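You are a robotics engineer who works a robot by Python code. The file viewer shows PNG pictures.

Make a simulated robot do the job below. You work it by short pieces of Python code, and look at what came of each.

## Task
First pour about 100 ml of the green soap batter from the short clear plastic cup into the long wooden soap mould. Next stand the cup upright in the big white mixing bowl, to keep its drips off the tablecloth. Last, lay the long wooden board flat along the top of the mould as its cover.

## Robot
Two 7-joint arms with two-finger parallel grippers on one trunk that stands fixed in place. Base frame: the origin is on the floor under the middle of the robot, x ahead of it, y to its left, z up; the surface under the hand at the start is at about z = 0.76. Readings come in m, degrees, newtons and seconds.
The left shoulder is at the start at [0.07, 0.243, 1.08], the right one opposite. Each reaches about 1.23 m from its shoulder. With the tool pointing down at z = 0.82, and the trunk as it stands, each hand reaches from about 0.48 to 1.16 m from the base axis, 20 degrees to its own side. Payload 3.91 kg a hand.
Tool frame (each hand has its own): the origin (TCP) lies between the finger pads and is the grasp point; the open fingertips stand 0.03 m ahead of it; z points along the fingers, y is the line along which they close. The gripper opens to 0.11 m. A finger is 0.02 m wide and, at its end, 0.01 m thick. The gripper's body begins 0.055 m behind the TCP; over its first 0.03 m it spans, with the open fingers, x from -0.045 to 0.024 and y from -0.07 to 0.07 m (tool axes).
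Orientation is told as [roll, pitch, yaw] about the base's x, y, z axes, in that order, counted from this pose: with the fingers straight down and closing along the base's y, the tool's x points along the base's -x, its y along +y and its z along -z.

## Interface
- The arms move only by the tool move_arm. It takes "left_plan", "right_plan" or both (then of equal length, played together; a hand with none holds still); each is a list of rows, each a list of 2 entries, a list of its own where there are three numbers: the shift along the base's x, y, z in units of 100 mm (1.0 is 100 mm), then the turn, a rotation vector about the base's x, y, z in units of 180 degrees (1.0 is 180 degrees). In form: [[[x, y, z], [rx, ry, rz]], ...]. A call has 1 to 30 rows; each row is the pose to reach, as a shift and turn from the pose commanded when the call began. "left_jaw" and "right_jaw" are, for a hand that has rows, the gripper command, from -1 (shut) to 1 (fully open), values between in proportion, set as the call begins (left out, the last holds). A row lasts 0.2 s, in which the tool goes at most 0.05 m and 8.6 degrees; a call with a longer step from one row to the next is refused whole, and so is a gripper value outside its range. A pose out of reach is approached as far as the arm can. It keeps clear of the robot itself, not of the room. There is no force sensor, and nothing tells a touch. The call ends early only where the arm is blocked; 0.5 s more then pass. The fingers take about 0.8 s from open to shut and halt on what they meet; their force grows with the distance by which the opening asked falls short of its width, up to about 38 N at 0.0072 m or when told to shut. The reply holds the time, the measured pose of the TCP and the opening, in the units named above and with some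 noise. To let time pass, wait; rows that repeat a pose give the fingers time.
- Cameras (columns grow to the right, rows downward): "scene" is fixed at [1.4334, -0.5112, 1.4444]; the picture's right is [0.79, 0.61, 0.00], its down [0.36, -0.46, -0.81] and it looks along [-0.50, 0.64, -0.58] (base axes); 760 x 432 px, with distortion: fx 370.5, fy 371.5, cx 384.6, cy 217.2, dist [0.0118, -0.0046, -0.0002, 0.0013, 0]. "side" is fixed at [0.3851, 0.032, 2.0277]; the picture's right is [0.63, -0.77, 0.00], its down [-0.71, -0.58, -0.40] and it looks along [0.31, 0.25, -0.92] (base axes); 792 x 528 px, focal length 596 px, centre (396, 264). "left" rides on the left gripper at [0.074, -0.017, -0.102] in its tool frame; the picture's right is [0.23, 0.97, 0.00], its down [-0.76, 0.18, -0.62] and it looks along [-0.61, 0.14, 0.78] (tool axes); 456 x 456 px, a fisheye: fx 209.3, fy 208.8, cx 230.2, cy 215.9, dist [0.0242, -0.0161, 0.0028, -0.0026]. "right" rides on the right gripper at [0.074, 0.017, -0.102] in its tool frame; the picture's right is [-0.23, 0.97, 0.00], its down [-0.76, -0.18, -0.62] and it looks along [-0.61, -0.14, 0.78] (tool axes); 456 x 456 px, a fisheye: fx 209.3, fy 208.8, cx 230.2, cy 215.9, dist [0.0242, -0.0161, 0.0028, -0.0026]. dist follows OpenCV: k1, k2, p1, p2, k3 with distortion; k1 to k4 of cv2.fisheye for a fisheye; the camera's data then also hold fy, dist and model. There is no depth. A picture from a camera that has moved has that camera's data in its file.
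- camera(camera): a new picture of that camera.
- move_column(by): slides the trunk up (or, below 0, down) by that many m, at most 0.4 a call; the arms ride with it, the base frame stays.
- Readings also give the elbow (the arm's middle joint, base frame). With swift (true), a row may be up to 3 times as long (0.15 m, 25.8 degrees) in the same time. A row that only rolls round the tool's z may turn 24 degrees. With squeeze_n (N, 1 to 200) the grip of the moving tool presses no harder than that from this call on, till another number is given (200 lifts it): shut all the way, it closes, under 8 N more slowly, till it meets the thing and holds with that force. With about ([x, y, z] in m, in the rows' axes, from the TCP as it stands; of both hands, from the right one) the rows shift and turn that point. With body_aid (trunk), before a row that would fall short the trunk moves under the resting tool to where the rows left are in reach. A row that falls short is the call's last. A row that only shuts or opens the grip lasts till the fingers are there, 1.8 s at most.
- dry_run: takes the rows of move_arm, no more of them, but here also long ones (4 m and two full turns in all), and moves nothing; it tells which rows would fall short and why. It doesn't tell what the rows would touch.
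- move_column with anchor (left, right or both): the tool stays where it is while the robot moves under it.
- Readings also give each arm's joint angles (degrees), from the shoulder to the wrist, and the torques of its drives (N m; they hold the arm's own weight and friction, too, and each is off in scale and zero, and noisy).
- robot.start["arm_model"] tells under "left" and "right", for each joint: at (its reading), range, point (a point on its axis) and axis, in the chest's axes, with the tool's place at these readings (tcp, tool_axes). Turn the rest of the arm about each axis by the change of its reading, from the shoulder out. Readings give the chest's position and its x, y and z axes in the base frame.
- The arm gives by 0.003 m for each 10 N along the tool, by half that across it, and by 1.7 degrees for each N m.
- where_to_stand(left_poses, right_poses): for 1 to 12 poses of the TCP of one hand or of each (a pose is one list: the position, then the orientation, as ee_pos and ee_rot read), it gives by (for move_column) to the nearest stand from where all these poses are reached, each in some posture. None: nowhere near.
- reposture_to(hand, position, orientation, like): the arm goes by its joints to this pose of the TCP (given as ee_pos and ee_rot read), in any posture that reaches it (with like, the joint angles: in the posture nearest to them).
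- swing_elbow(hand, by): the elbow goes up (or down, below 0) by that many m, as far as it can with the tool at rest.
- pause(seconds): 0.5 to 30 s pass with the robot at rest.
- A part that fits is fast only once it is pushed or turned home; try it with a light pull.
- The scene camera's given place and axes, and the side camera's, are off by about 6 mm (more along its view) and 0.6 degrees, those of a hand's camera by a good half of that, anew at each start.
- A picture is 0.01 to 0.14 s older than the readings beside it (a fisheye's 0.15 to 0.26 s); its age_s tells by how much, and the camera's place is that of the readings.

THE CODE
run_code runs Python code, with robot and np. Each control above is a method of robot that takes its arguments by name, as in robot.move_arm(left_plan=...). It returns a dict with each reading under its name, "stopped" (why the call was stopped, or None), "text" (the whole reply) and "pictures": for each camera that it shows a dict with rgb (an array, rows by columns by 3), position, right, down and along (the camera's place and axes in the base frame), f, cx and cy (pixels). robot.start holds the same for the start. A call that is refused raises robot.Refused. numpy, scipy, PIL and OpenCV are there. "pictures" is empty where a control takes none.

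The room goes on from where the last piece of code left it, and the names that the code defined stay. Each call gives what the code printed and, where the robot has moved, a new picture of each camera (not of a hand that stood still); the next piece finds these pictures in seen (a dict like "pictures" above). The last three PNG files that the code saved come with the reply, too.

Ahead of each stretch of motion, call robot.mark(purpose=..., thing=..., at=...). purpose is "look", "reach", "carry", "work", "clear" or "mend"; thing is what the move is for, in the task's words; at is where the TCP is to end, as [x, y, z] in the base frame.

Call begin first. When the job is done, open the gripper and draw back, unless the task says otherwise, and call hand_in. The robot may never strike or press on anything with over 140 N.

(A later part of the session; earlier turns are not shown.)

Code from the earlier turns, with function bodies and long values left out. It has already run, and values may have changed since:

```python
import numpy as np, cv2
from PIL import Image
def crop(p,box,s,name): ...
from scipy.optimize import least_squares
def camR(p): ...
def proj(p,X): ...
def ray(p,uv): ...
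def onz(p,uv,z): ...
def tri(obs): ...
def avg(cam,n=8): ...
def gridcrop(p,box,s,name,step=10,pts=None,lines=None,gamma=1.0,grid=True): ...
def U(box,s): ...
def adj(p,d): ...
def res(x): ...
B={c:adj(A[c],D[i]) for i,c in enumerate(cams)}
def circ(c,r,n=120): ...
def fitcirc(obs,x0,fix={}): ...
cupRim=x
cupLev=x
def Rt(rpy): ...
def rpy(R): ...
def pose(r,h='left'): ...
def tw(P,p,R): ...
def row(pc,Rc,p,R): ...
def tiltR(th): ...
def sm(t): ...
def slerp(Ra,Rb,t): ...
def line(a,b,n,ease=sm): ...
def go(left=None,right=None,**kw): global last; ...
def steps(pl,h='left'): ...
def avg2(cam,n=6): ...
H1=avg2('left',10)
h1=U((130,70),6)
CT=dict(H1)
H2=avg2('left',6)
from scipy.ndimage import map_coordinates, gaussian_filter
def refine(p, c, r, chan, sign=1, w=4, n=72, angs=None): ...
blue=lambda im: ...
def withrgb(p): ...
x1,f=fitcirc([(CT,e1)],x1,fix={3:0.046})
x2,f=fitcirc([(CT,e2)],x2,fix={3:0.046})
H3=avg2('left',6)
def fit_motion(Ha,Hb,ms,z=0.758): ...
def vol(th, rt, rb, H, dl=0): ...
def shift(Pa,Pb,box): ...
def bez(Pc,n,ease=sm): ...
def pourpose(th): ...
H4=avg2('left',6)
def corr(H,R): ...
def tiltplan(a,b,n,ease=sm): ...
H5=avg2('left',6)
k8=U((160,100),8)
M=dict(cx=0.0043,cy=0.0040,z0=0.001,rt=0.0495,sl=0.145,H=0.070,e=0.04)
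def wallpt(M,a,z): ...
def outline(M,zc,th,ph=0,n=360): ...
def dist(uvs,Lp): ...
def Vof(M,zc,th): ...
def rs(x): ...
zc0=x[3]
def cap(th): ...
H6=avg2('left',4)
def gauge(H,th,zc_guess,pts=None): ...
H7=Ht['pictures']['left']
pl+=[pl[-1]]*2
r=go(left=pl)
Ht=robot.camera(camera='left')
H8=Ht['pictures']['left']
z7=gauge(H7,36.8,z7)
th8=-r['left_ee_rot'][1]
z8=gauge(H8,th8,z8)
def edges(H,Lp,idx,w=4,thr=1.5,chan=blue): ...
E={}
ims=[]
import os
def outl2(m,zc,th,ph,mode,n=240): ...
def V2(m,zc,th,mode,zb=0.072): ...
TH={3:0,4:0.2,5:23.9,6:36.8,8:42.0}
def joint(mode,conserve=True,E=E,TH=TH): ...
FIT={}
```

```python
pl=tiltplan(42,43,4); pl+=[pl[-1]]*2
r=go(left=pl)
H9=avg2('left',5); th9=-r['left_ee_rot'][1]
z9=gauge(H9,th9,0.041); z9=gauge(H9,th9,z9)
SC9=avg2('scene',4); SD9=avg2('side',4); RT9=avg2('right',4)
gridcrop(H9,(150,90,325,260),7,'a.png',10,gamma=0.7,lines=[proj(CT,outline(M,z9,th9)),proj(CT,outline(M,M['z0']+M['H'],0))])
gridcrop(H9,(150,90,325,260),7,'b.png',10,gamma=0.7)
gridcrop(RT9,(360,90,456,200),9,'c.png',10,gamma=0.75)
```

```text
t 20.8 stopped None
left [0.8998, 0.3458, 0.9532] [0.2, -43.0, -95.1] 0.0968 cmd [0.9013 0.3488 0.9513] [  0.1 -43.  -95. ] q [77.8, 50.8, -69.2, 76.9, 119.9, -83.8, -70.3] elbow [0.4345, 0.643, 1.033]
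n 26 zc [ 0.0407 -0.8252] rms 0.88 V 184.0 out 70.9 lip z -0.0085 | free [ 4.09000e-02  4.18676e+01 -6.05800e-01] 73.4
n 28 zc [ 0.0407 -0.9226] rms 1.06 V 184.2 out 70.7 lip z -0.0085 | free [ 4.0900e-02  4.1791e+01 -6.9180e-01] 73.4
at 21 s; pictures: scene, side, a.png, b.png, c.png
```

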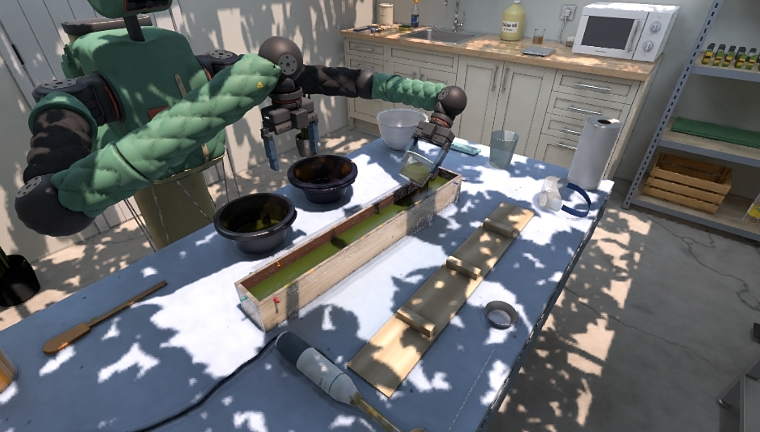

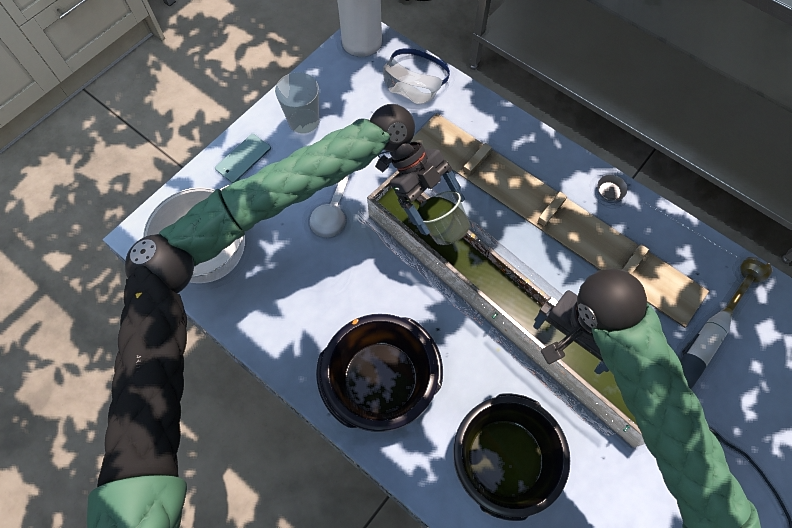

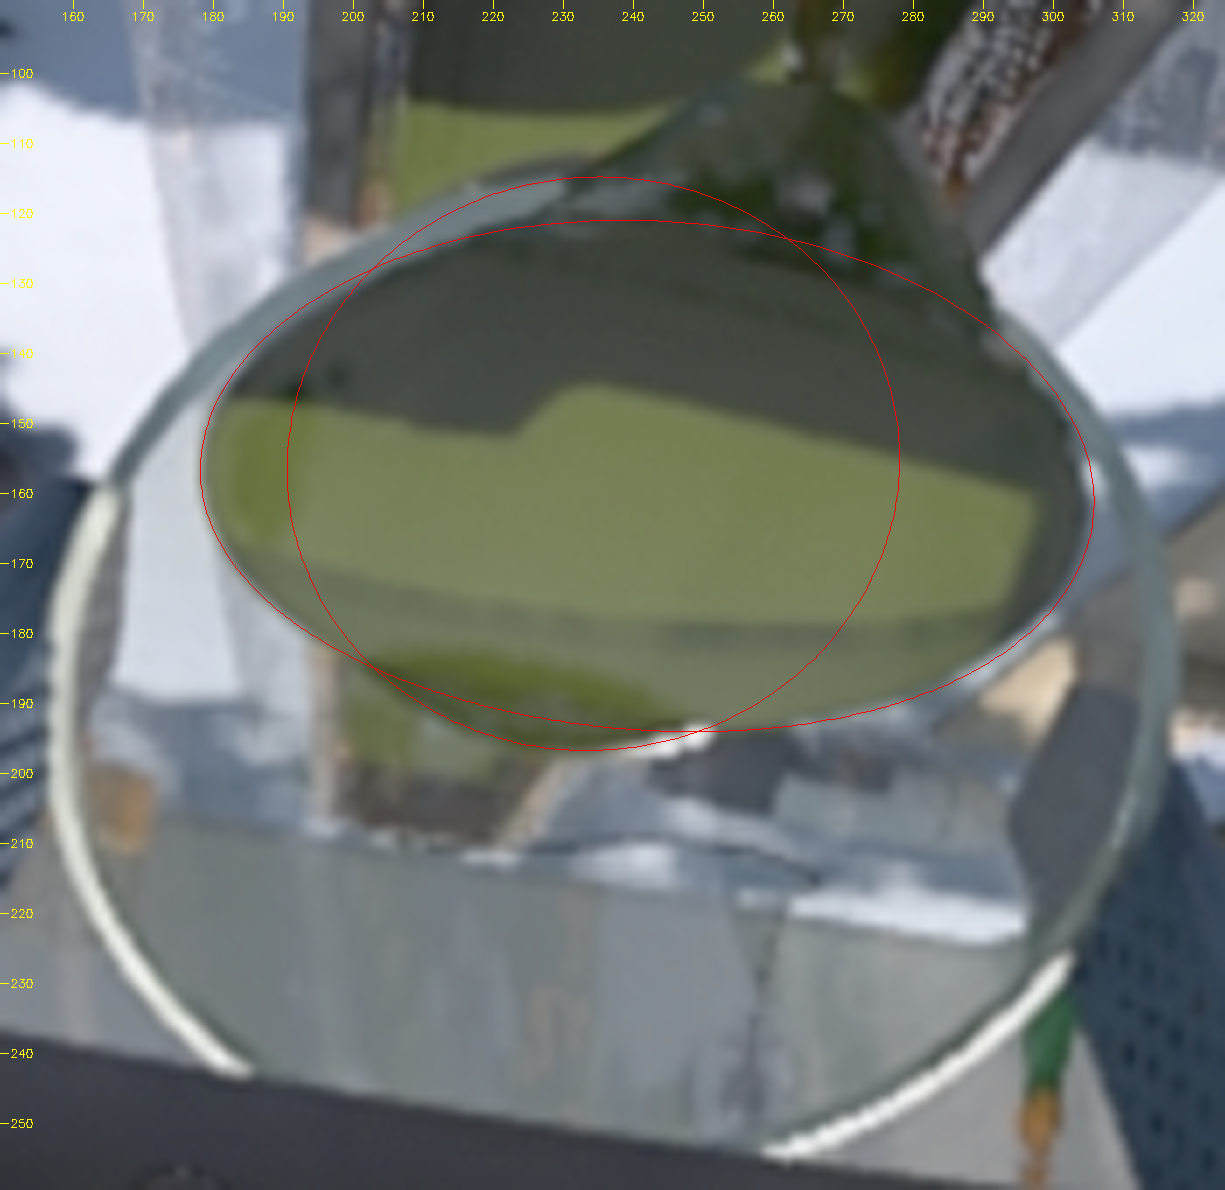

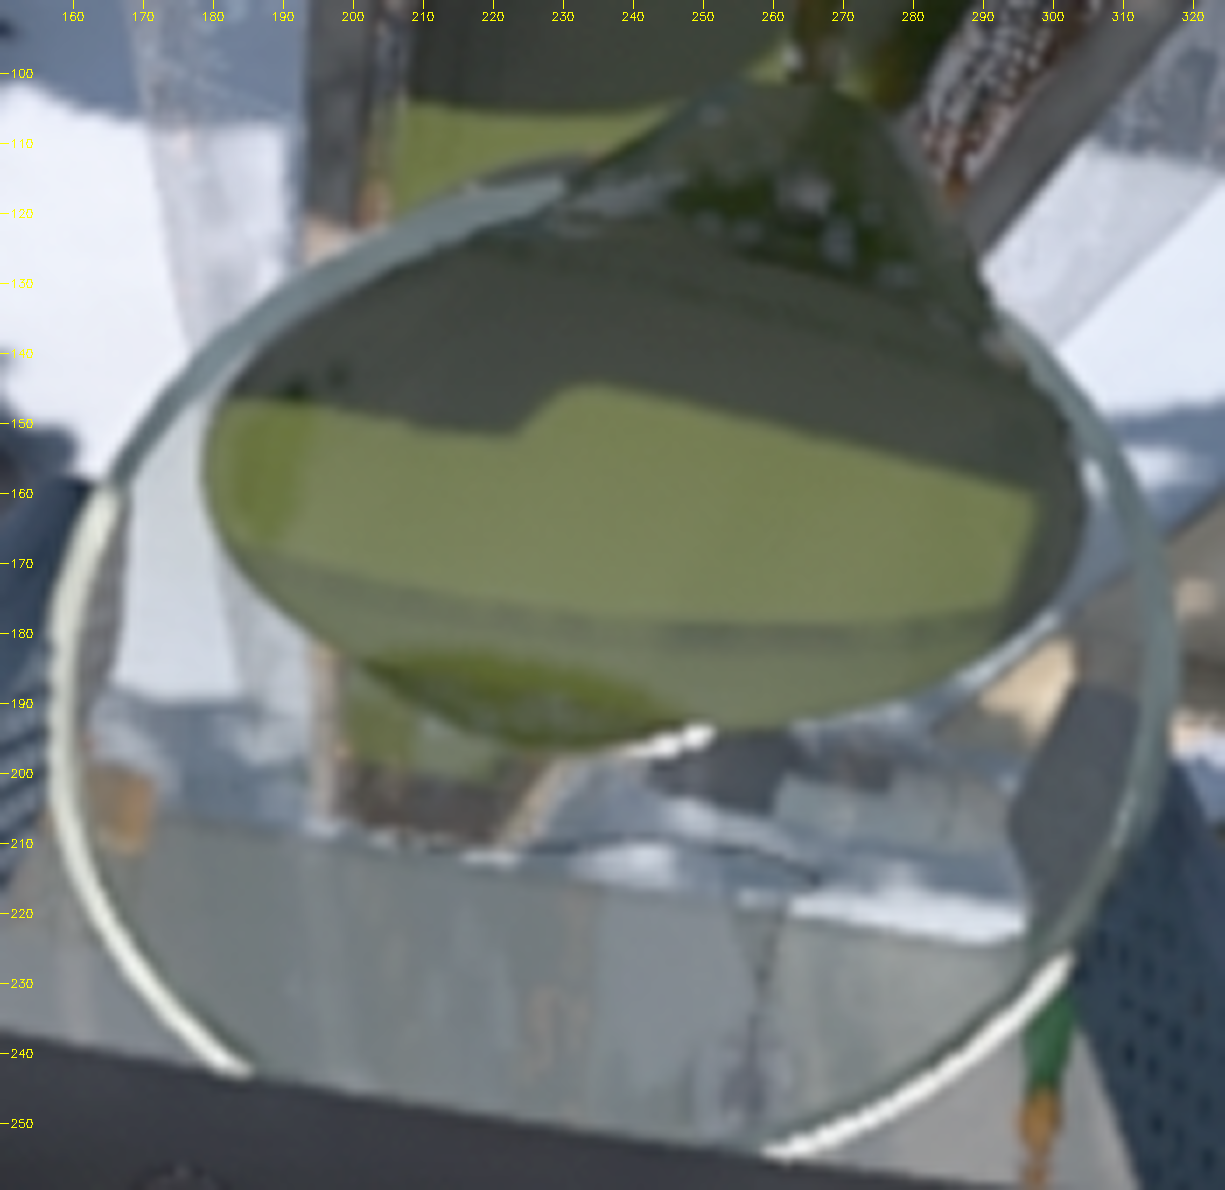

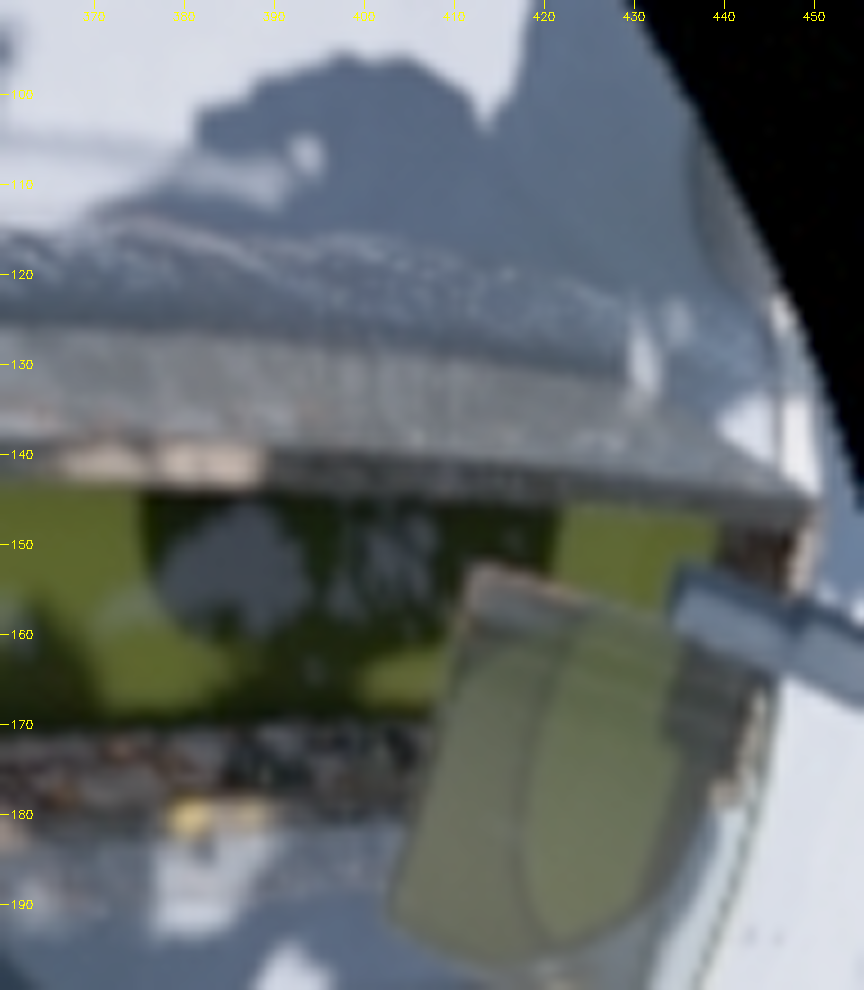

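```python
def sideedges(H,zc,th,lo=200,hi=262):
    e=edges(H,proj(CT,outline(M,zc,th)),range(62,295,3),3,1.5)
    return np.array([p for p in e if not (lo<p[0]<hi)])
E[9]=sideedges(H9,0.0415,41.5,196,264); TH[9]=43.0
for mode in (0,1):
    for c in (True,False): FIT[mode,c]=joint(mode,c)
m,dth,ph,z,Vs=FIT[1,True]
gridcrop(H9,(150,90,325,260),7,'a.png',10,gamma=0.7,pts=E[9],lines=[proj(CT,outl2(m,z[9],43+dth,ph,1))])
```

```text
mode 0 True cost 87.5 {'cx': 0.0036, 'cy': 0.0037, 'sl': 0.1207, 'ex': 0.0273, 'ey': 0.0213, 'pw': 0.4698, 'ax': -0.0086, 'ay': -0.0139, 'rl': 0.046, 'zl': 0.0255} -0.7 -0.21
   V4 264.4 {3: -1.0, 4: 0.0, 5: -3.2, 6: 19.7, 8: 55.7, 9: 75.9} {3: 0.0268, 4: 0.027, 5: 0.0271, 6: 0.0316, 8: 0.038, 9: 0.0414}
mode 0 False cost 79.4 {'cx': 0.0049, 'cy': 0.0033, 'sl': 0.1236, 'ex': 0.0028, 'ey': 0.0427, 'pw': 0.1232, 'ax': -0.0036, 'ay': -0.0148, 'rl': 0.046, 'zl': 0.0255} -0.9 -0.27
   V4 265.9 {3: -1.1, 4: 0.0, 5: -3.7, 6: 18.4, 8: 52.4, 9: 71.9} {3: 0.0246, 4: 0.0248, 5: 0.0248, 6: 0.0293, 8: 0.0355, 9: 0.0389}
mode 1 True cost 86.0 {'cx': 0.0035, 'cy': 0.0037, 'sl': 0.1305, 'ex': 0.031, 'ey': 0.0211, 'pw': 0.4577, 'ax': -0.002, 'ay': -0.0177, 'rl': 0.046, 'zl': 0.0255} -0.33 -0.12
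   V4 260.4 {3: -1.0, 4: 0.0, 5: -2.5, 6: 20.0, 8: 55.0, 9: 74.8} {3: 0.0268, 4: 0.027, 5: 0.0272, 6: 0.0317, 8: 0.0379, 9: 0.0413}
mode 1 False cost 79.2 {'cx': 0.0047, 'cy': 0.0033, 'sl': 0.1234, 'ex': 0.0061, 'ey': 0.0417, 'pw': 0.1093, 'ax': -0.0032, 'ay': -0.0155, 'rl': 0.046, 'zl': 0.0255} -0.69 -0.2
   V4 275.8 {3: -1.2, 4: 0.0, 5: -3.5, 6: 19.7, 8: 55.2, 9: 75.4} {3: 0.0248, 4: 0.025, 5: 0.025, 6: 0.0295, 8: 0.0357, 9: 0.0391}
at 21 s; pictures: a.png
```

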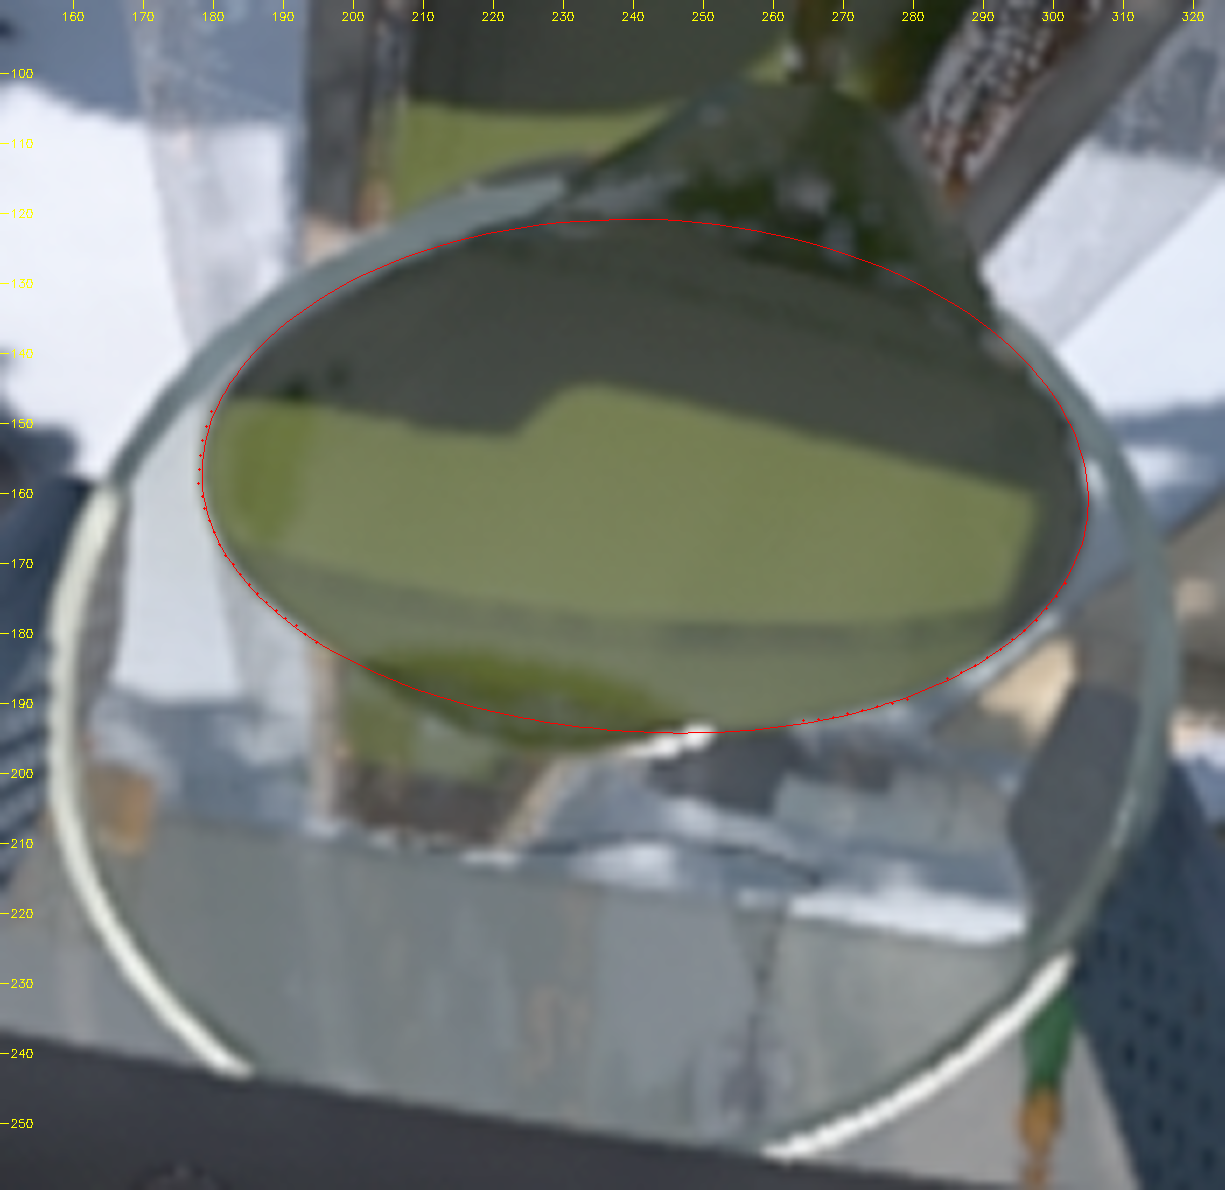

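```python
def ridge(H,Lp,idx,w=2.5,chan=blue,thr=60):
    im=chan(H['rgb'].astype(float)); im=(im/255)**2.2; pts=[]
    for i in idx:
        q=Lp[i]; t=Lp[i+1]-Lp[i-1]; t/=np.linalg.norm(t); nn=np.array([t[1],-t[0]])
        s=np.arange(-w,w+.01,0.1); v=map_coordinates(im,[q[1]+s*nn[1],q[0]+s*nn[0]],order=3); j=v.argmax()
        if v[j]>0.6 and v[j]-max(v[0],v[-1])>0.3:
            k=v>0.5*(v[j]+max(v[0],v[-1])); pts.append(q+(s[k]*v[k]).sum()/v[k].sum()*nn)
    return np.array(pts)
rp=ridge(B['side'],proj(B['side'],circ(cupRim,cupRim[3],360)),range(1,358,4))
x,f=fitcirc([(B['side'],rp)],cupRim,fix={2:0.831}); print('side rim centre line',len(rp),x.round(4),f.std())
gb=lambda im:im[...,2]-0.8*im[...,1]
lp=edges(B['side'],proj(B['side'],circ(cupLev,cupLev[3],360)),range(1,358,4),2,1.0,blue)
gridcrop(B['side'],(285,212,352,275),16,'a.png',10,pts=list(rp)+list(lp),gamma=0.8)
lp2=edges(B['left'],proj(B['left'],circ(cupLev,cupLev[3],360)),range(1,358,4),2,1.0,blue)
gridcrop(B['left'],(178,85,238,145),16,'b.png',10,pts=list(lp2),gamma=0.8)
# rim centre line in the close hand view, same scale as the gauge
rc1=[h1(*p) for p in [(238,590),(252,492),(322,378),(447,280),(630,238),(757,260),(900,335),(990,447),(1016,570),(988,710),(944,802),(787,900),(630,930),(443,897),(305,788),(252,682)]]
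for rr in (0.0505,0.0511,0.052):
    print(fitcirc([(CT,rc1)],[0,0,0.04,rr],fix={3:rr})[0].round(4))
for rr in (0.045,0.046,0.047):
    print(fitcirc([(CT,E[1])],x1,fix={3:rr})[0].round(4))
```

```text
side rim centre line 60 [0.7214 0.5353 0.831  0.0515] 0.10268540899564128
[0.0024 0.0033 0.0407 0.0505]
[0.0016 0.0035 0.0424 0.0511]
[0.0003 0.0039 0.045  0.052 ]
[0.0037 0.0027 0.0602 0.045 ]
[0.0021 0.0032 0.0639 0.046 ]
[0.0005 0.0036 0.0675 0.047 ]
at 21 s; pictures: a.png, b.png
```

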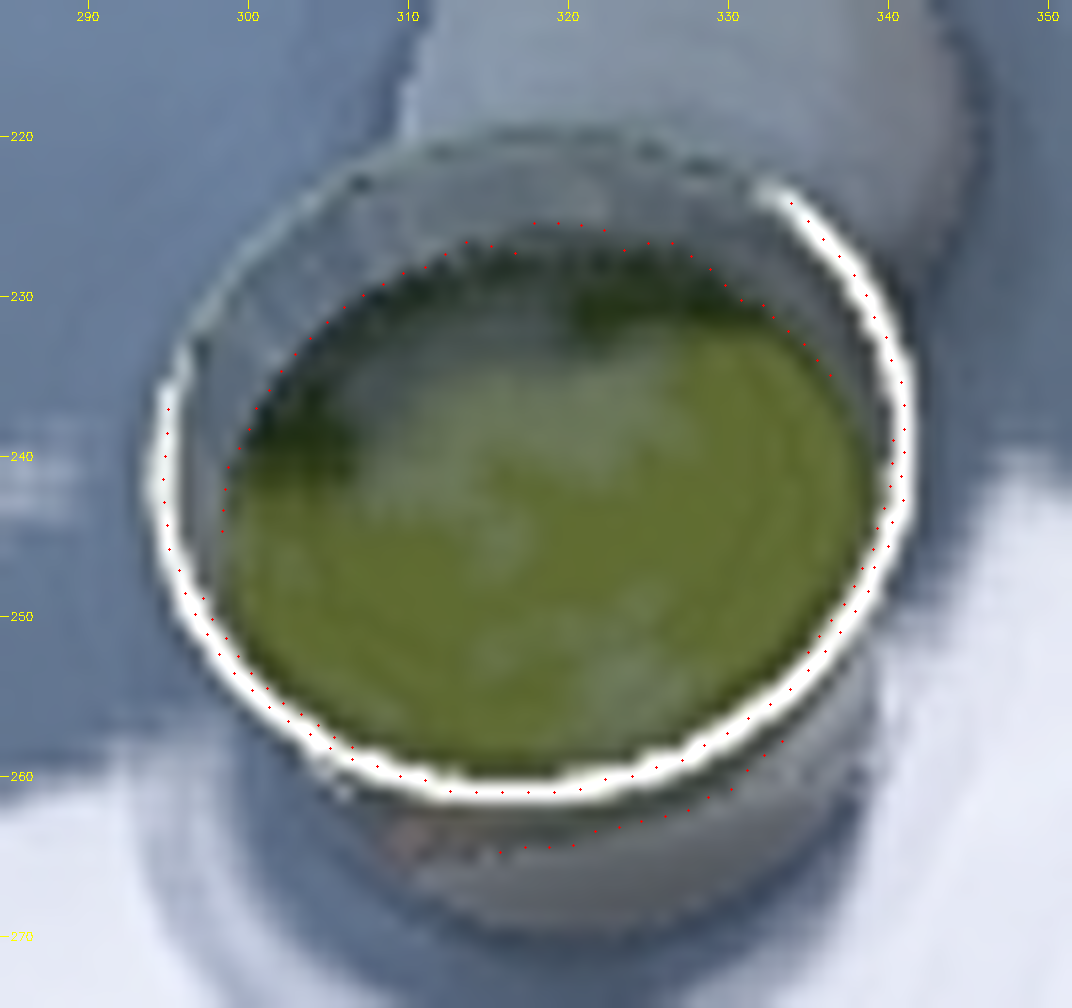

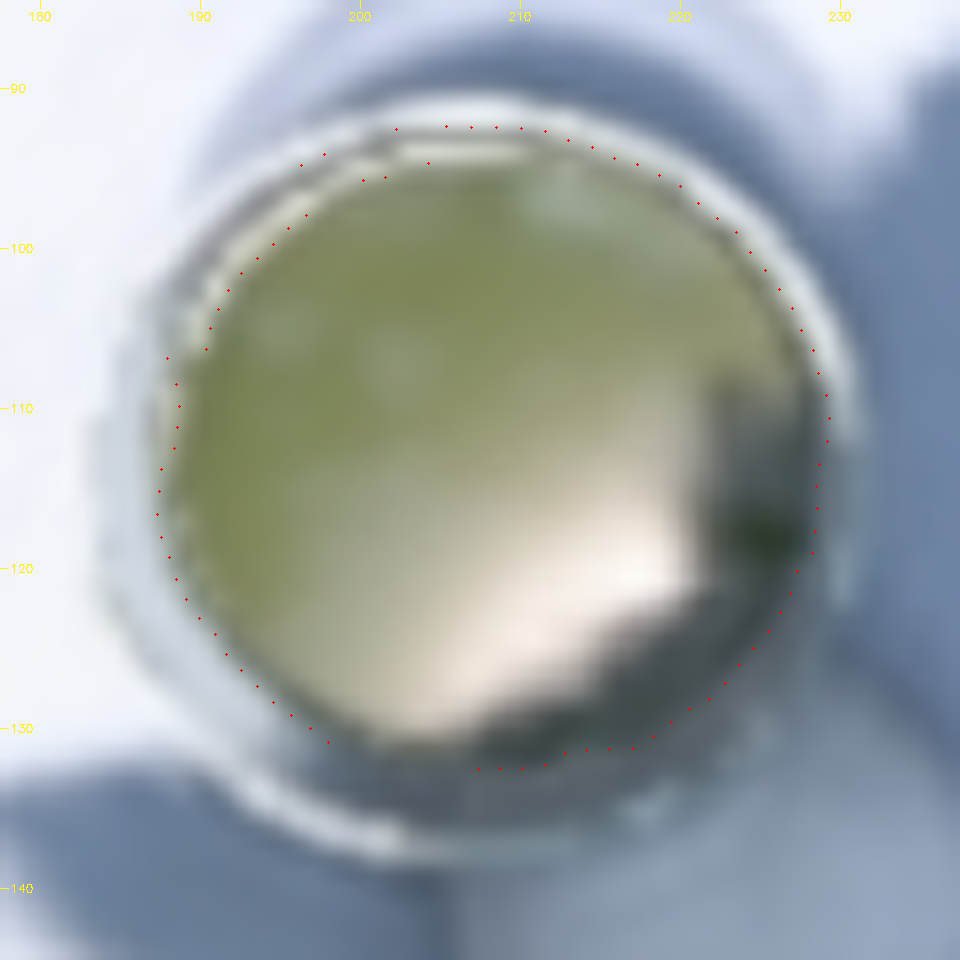

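```python
pl=[pourpose(43)]*4+tiltplan(43,0,13,ease=lambda t:0.5*sm(t)+0.5*(1-(1-t)**2)); pl+=[pl[-1]]*3
print([round(-rpy(R)[1],1) for p,R in pl],steps(pl))
r=go(left=pl)
H10=avg2('left',6); SC10=avg2('scene',4)
z10=gauge(H10,0.1,0.043); z10=gauge(H10,0.1,z10)
gridcrop(H10,(130,20,350,260),5,'a.png',10,gamma=0.7,lines=[proj(CT,outline(M,z10,0))])
gridcrop(SC10,(390,140,470,215),12,'c.png',10,gamma=0.75)
```

```text
[np.float64(43.0), np.float64(43.0), np.float64(43.0), np.float64(43.0), np.float64(39.5), np.float64(35.5), np.float64(31.3), np.float64(27.0), np.float64(22.5), np.float64(18.2), np.float64(14.1), np.float64(10.3), np.float64(6.9), np.float64(4.1), np.float64(1.9), np.float64(0.5), np.float64(-0.0), np.float64(-0.0), np.float64(-0.0), np.float64(-0.0)] (np.float64(0.0023390437452654963), np.float64(4.403732362312241))
t 24.9 stopped None
left [0.8991, 0.3317, 0.9483] [0.0, -0.2, -95.0] 0.0968 cmd [0.9    0.3334 0.946 ] [  0.   0. -95.] q [90.0, 46.1, -84.7, 84.2, 89.1, -94.8, -57.0] elbow [0.4692, 0.6075, 1.1047]
n 36 zc [0.0431 0.9586] rms 1.43 V 151.4 out 103.4 lip z 0.043 | free [0.0398 6.7715 0.0372] 83.3
n 36 zc [0.0431 0.9677] rms 1.43 V 151.5 out 103.4 lip z 0.043 | free [0.0398 6.7806 0.037 ] 83.2
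at 25 s; pictures: scene, left, side, a.png, c.png
```

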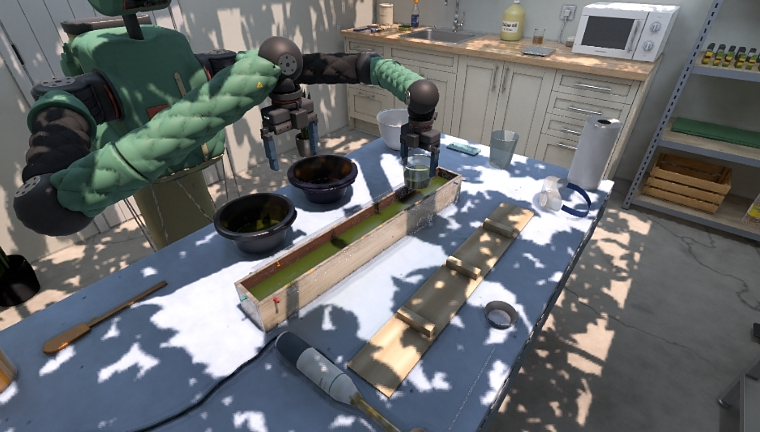

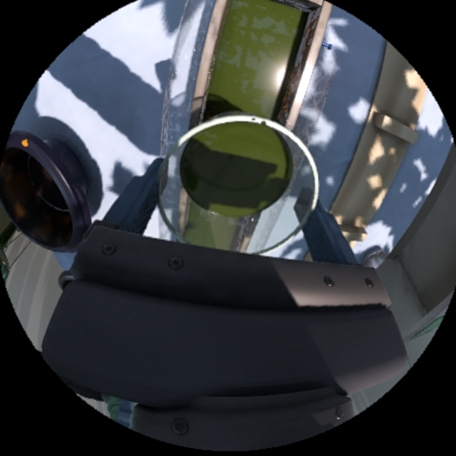

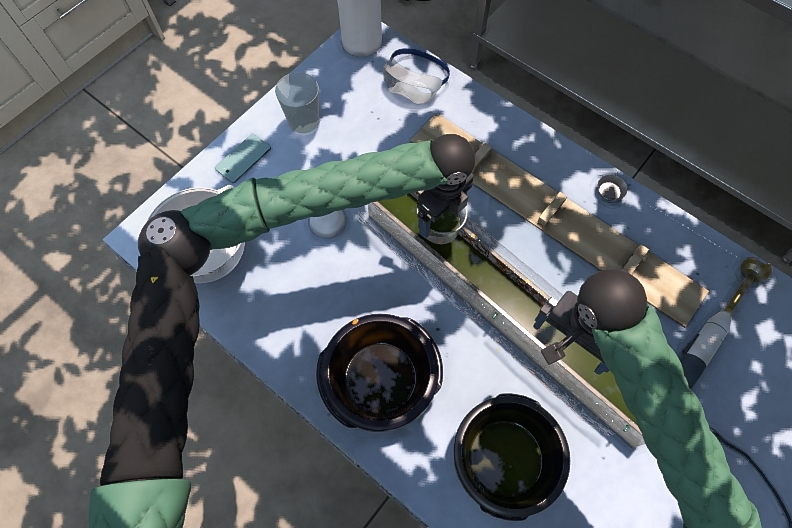

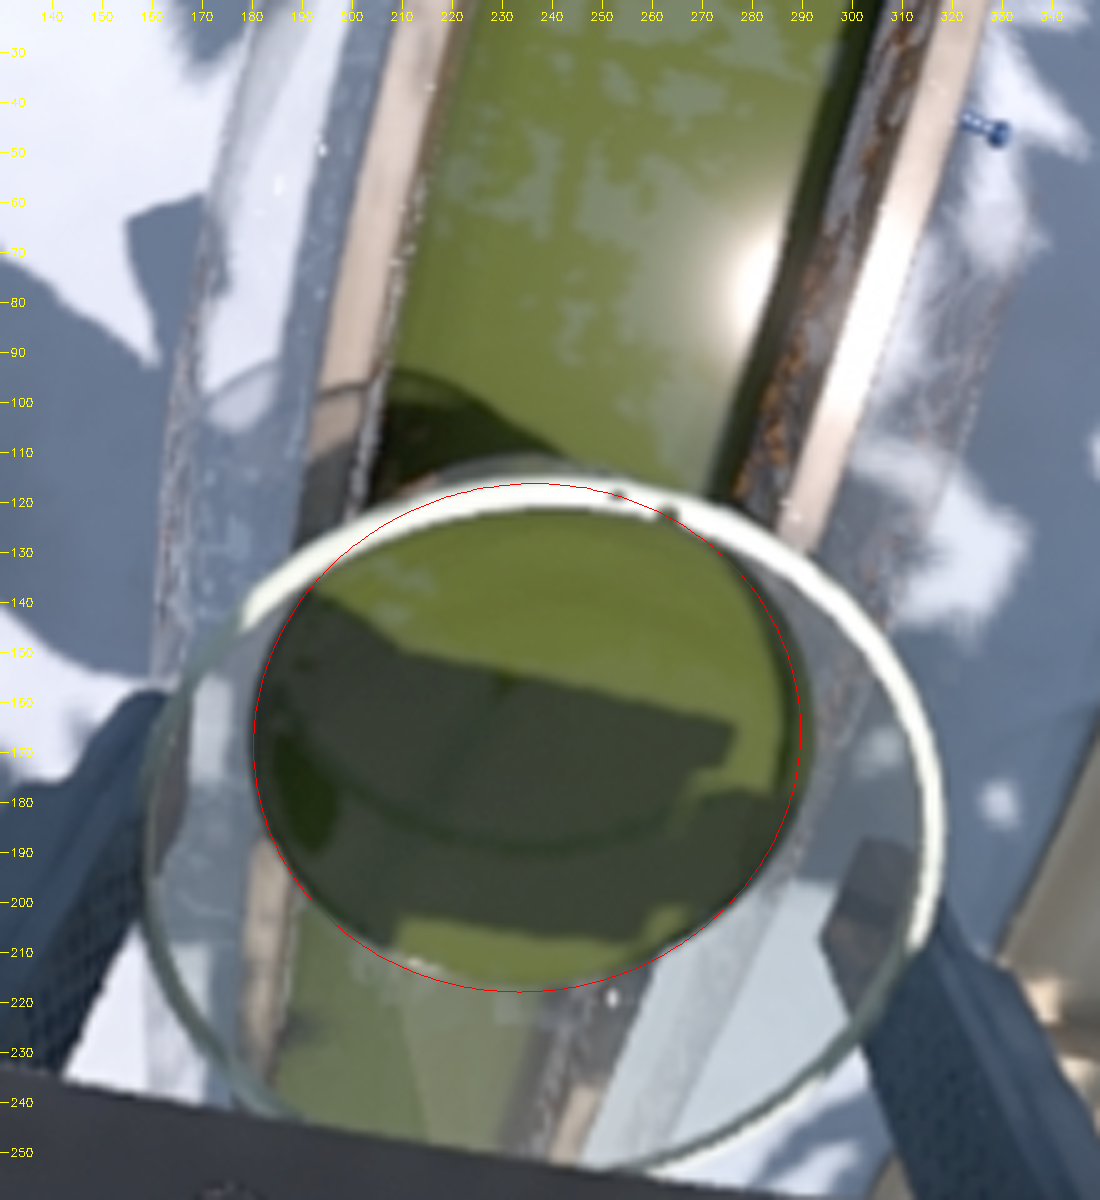

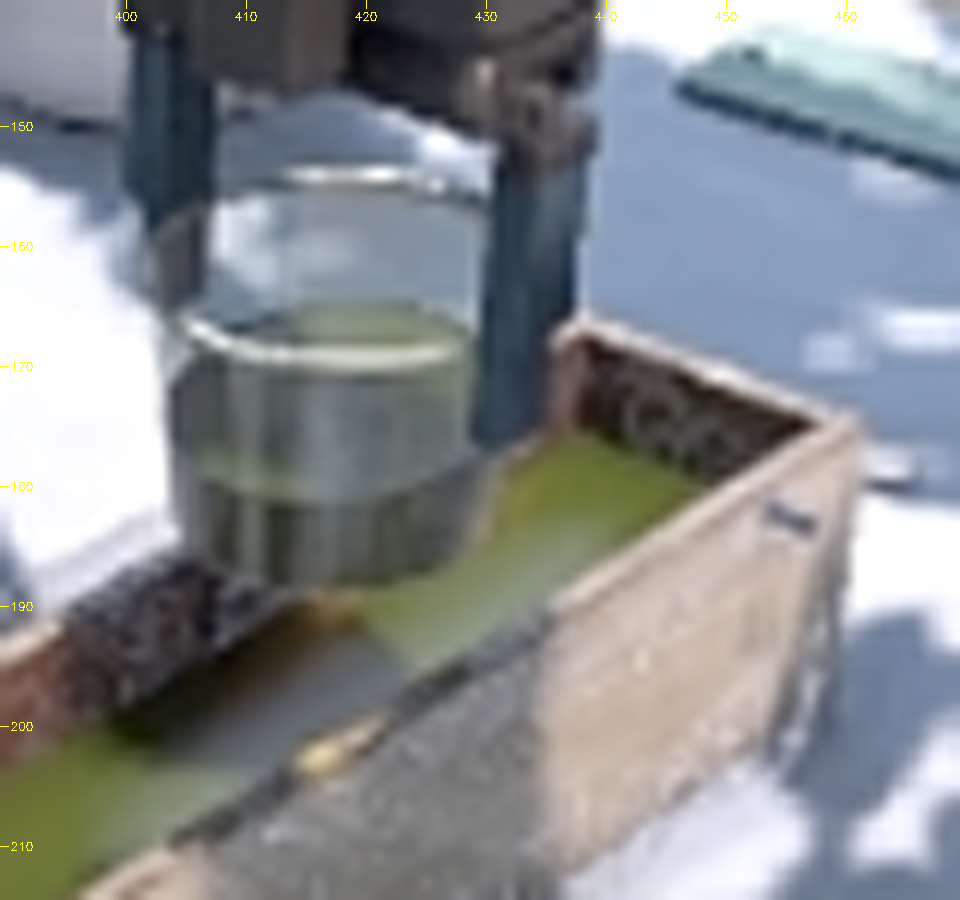

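```python
r=robot.pause(seconds=2.0); print(r['time_s'],r['left_ee_rot'])
H11=avg2('left',8); SC11=avg2('scene',4)
z11=gauge(H11,0.1,0.042); z11=gauge(H11,0.1,z11)
gridcrop(H11,(160,100,320,240),8,'a.png',10,gamma=0.6,lines=[proj(CT,outline(M,z11,0))])
gridcrop(H11,(160,100,320,240),8,'b.png',10,gamma=0.6)
gridcrop(SC11,(390,140,470,215),12,'c.png',10,gamma=0.75)
```

```text
26.9 [0.0, -0.2, -95.0]
n 35 zc [0.043  0.8859] rms 1.46 V 152.2 out 102.7 lip z 0.0429 | free [0.0398 6.7915 0.0389] 83.2
n 35 zc [0.043 0.913] rms 1.44 V 152.3 out 102.6 lip z 0.0429 | free [0.0398 6.8075 0.0291] 83.2
at 27 s; pictures: scene, side, a.png, b.png, c.png
```

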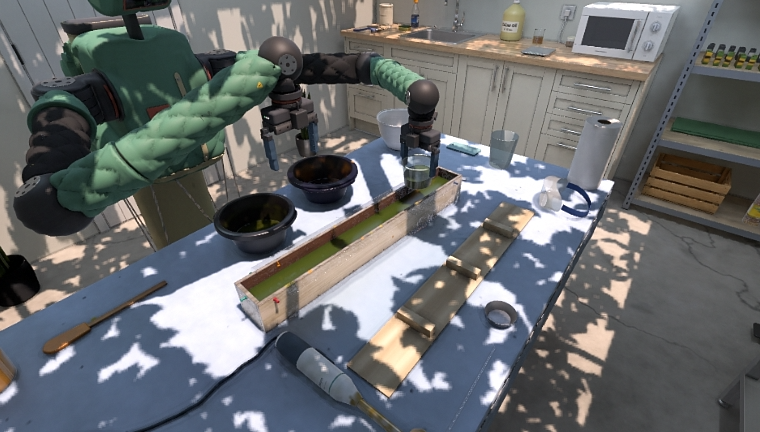

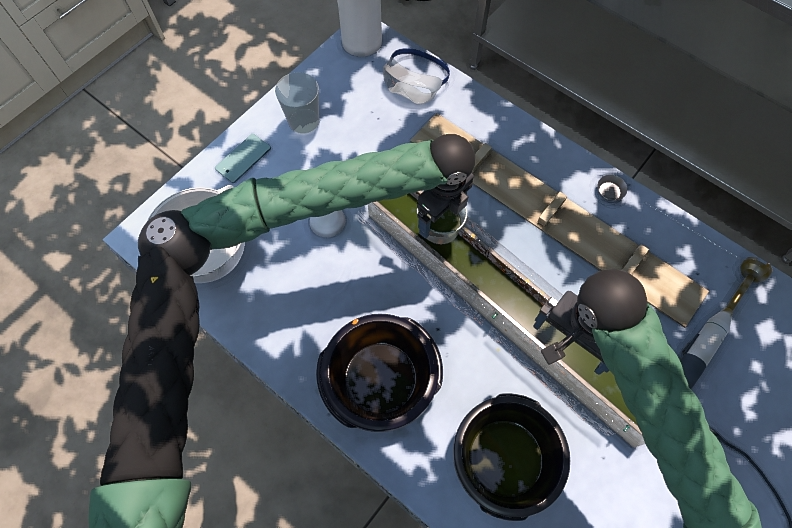

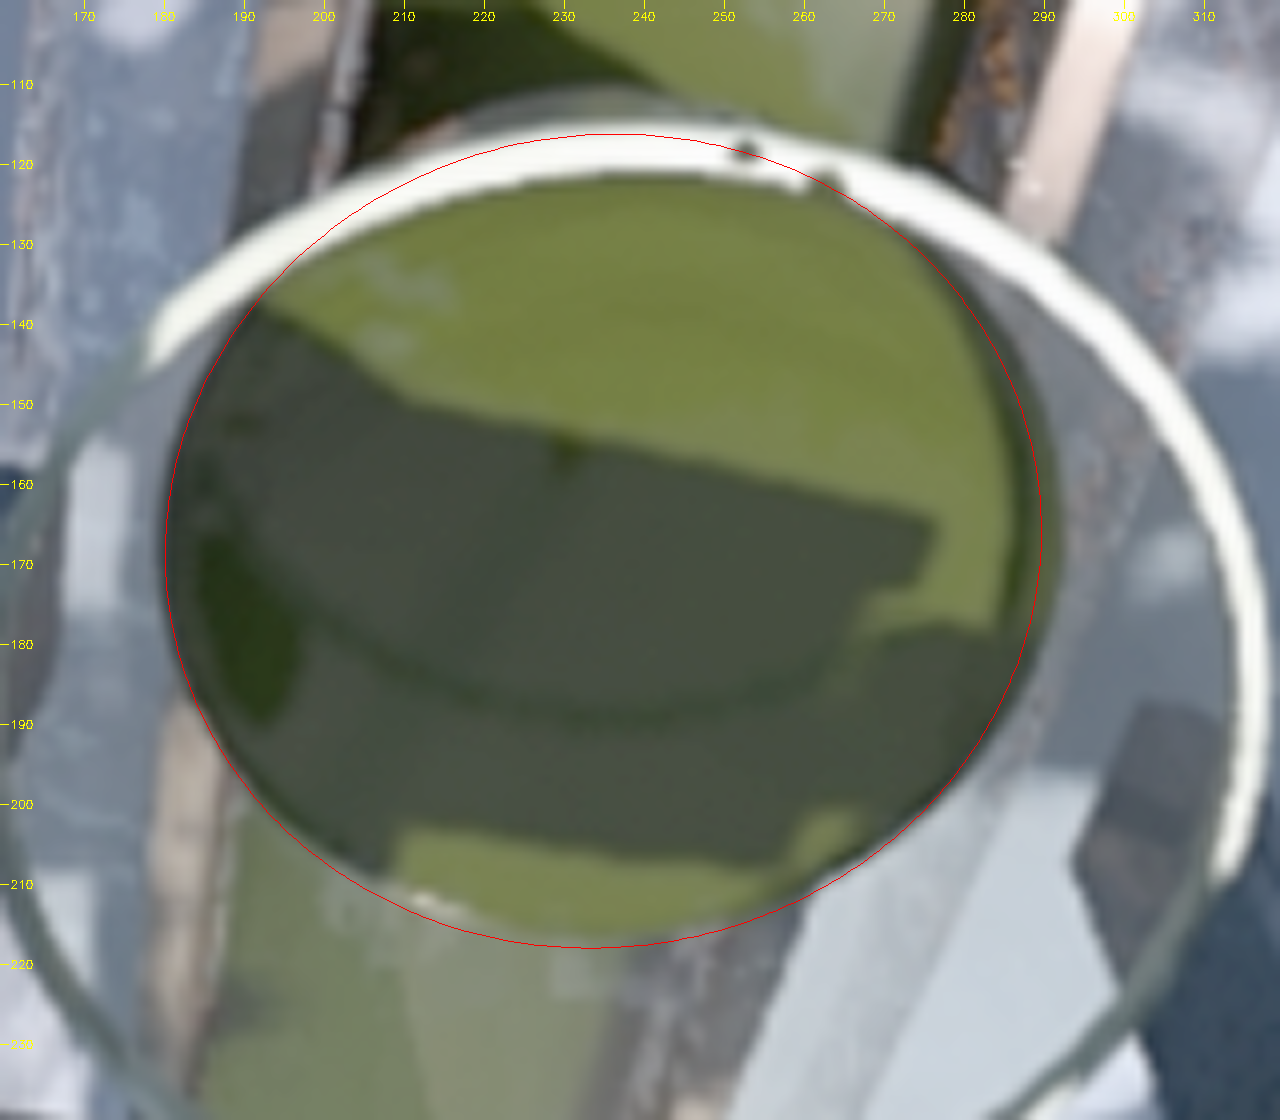

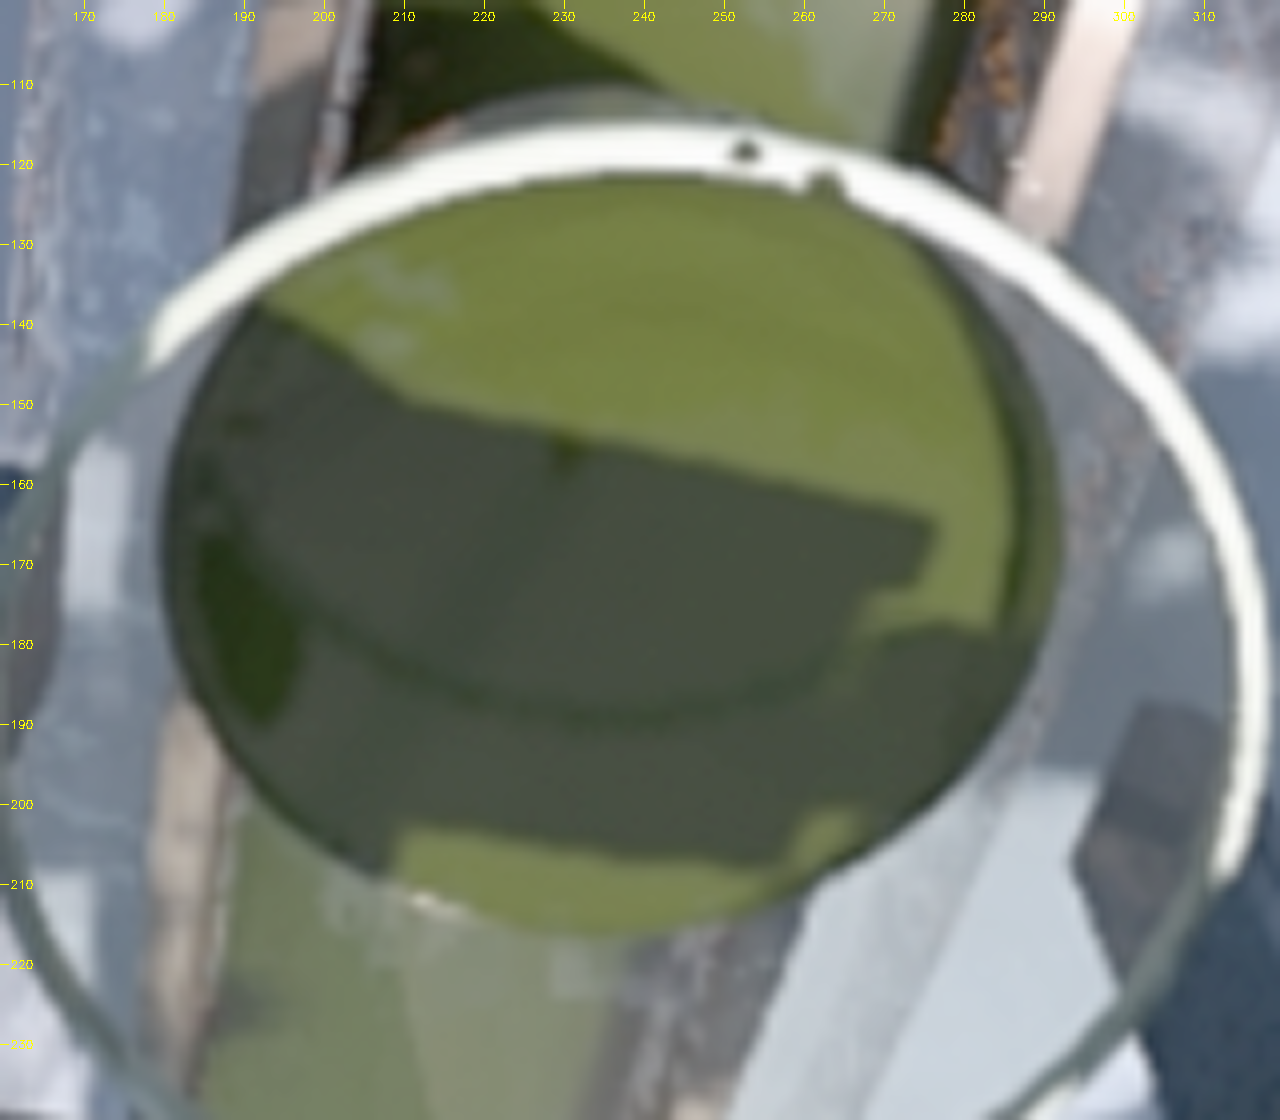

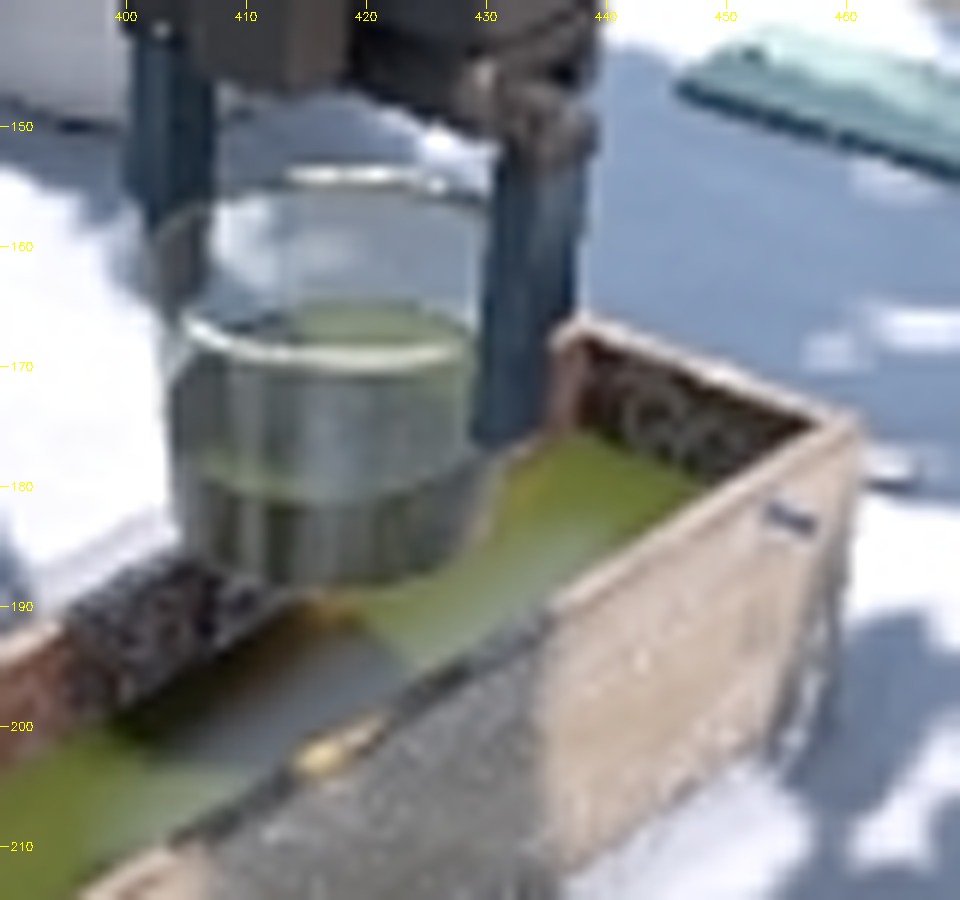

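```python
def enh(H,box,s,name,lo,hi,ch=1,lines=None,pts=None):
    g=H['rgb'].astype(float).mean(2); g=np.clip((g-lo)/(hi-lo),0,1)*255
    gridcrop({'rgb':np.dstack([g]*3).astype(np.uint8)},box,s,name,10,lines=lines,pts=pts)
def mirror(P,m,zc,th,ph):
    n=np.array([np.tan(np.radians(th)),np.tan(np.radians(ph)),1.]); n/=np.linalg.norm(n); o=np.array([m['cx'],m['cy'],zc])
    return P-2*np.outer((P-o)@n,n)
# rim centre line while held
rimpts=[k8(*p) for p in [(165,332),(300,230),(450,165),(640,146),(900,183),(1050,275),(1170,400),(1240,550),(1256,680),(1228,860),(1150,990),(1060,1080),(170,1100),(70,1000),(10,880),(20,560),(90,410)]]
def rimc(x,n=360):
    a=np.linspace(0,2*np.pi,n); return np.c_[x[0]+x[3]*np.cos(a),x[1]+x[4]*np.sin(a),np.full(n,x[2])]
s=least_squares(lambda x:np.r_[dist(rimpts,proj(CT,rimc(x))),(x[2]-0.002)/0.0005],[0.004,0.0035,0.002,0.052,0.049],x_scale=0.01); RIM=s.x; print(RIM.round(4),s.fun.round(1))
RP=rimc(RIM)[95:265]
enh(H11,(160,100,320,240),8,'a.png',18,45,lines=[proj(CT,mirror(RP,M,0.0398,6.8,0)),proj(CT,mirror(RP,M,0.043,0,0))])
enh(H4,(160,100,320,240),8,'b.png',12,45,lines=[proj(CT,mirror(RP,M,0.0267,0,0))])
enh(H5,(160,100,320,240),8,'c.png',12,45,lines=[proj(CT,mirror(RP,M,0.0267,23.5,-0.2))])
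```

```text
[0.0049 0.0039 0.002  0.0509 0.0487] [ 0.4  0.1 -0.2  0.7 -0.6  0.1 -0.1 -0.2  0.  -0.5  0.2  0.9  0.4 -0.7
 -0.7  0.5 -0.3  0. ]
at 27 s; pictures: a.png, b.png, c.png
```

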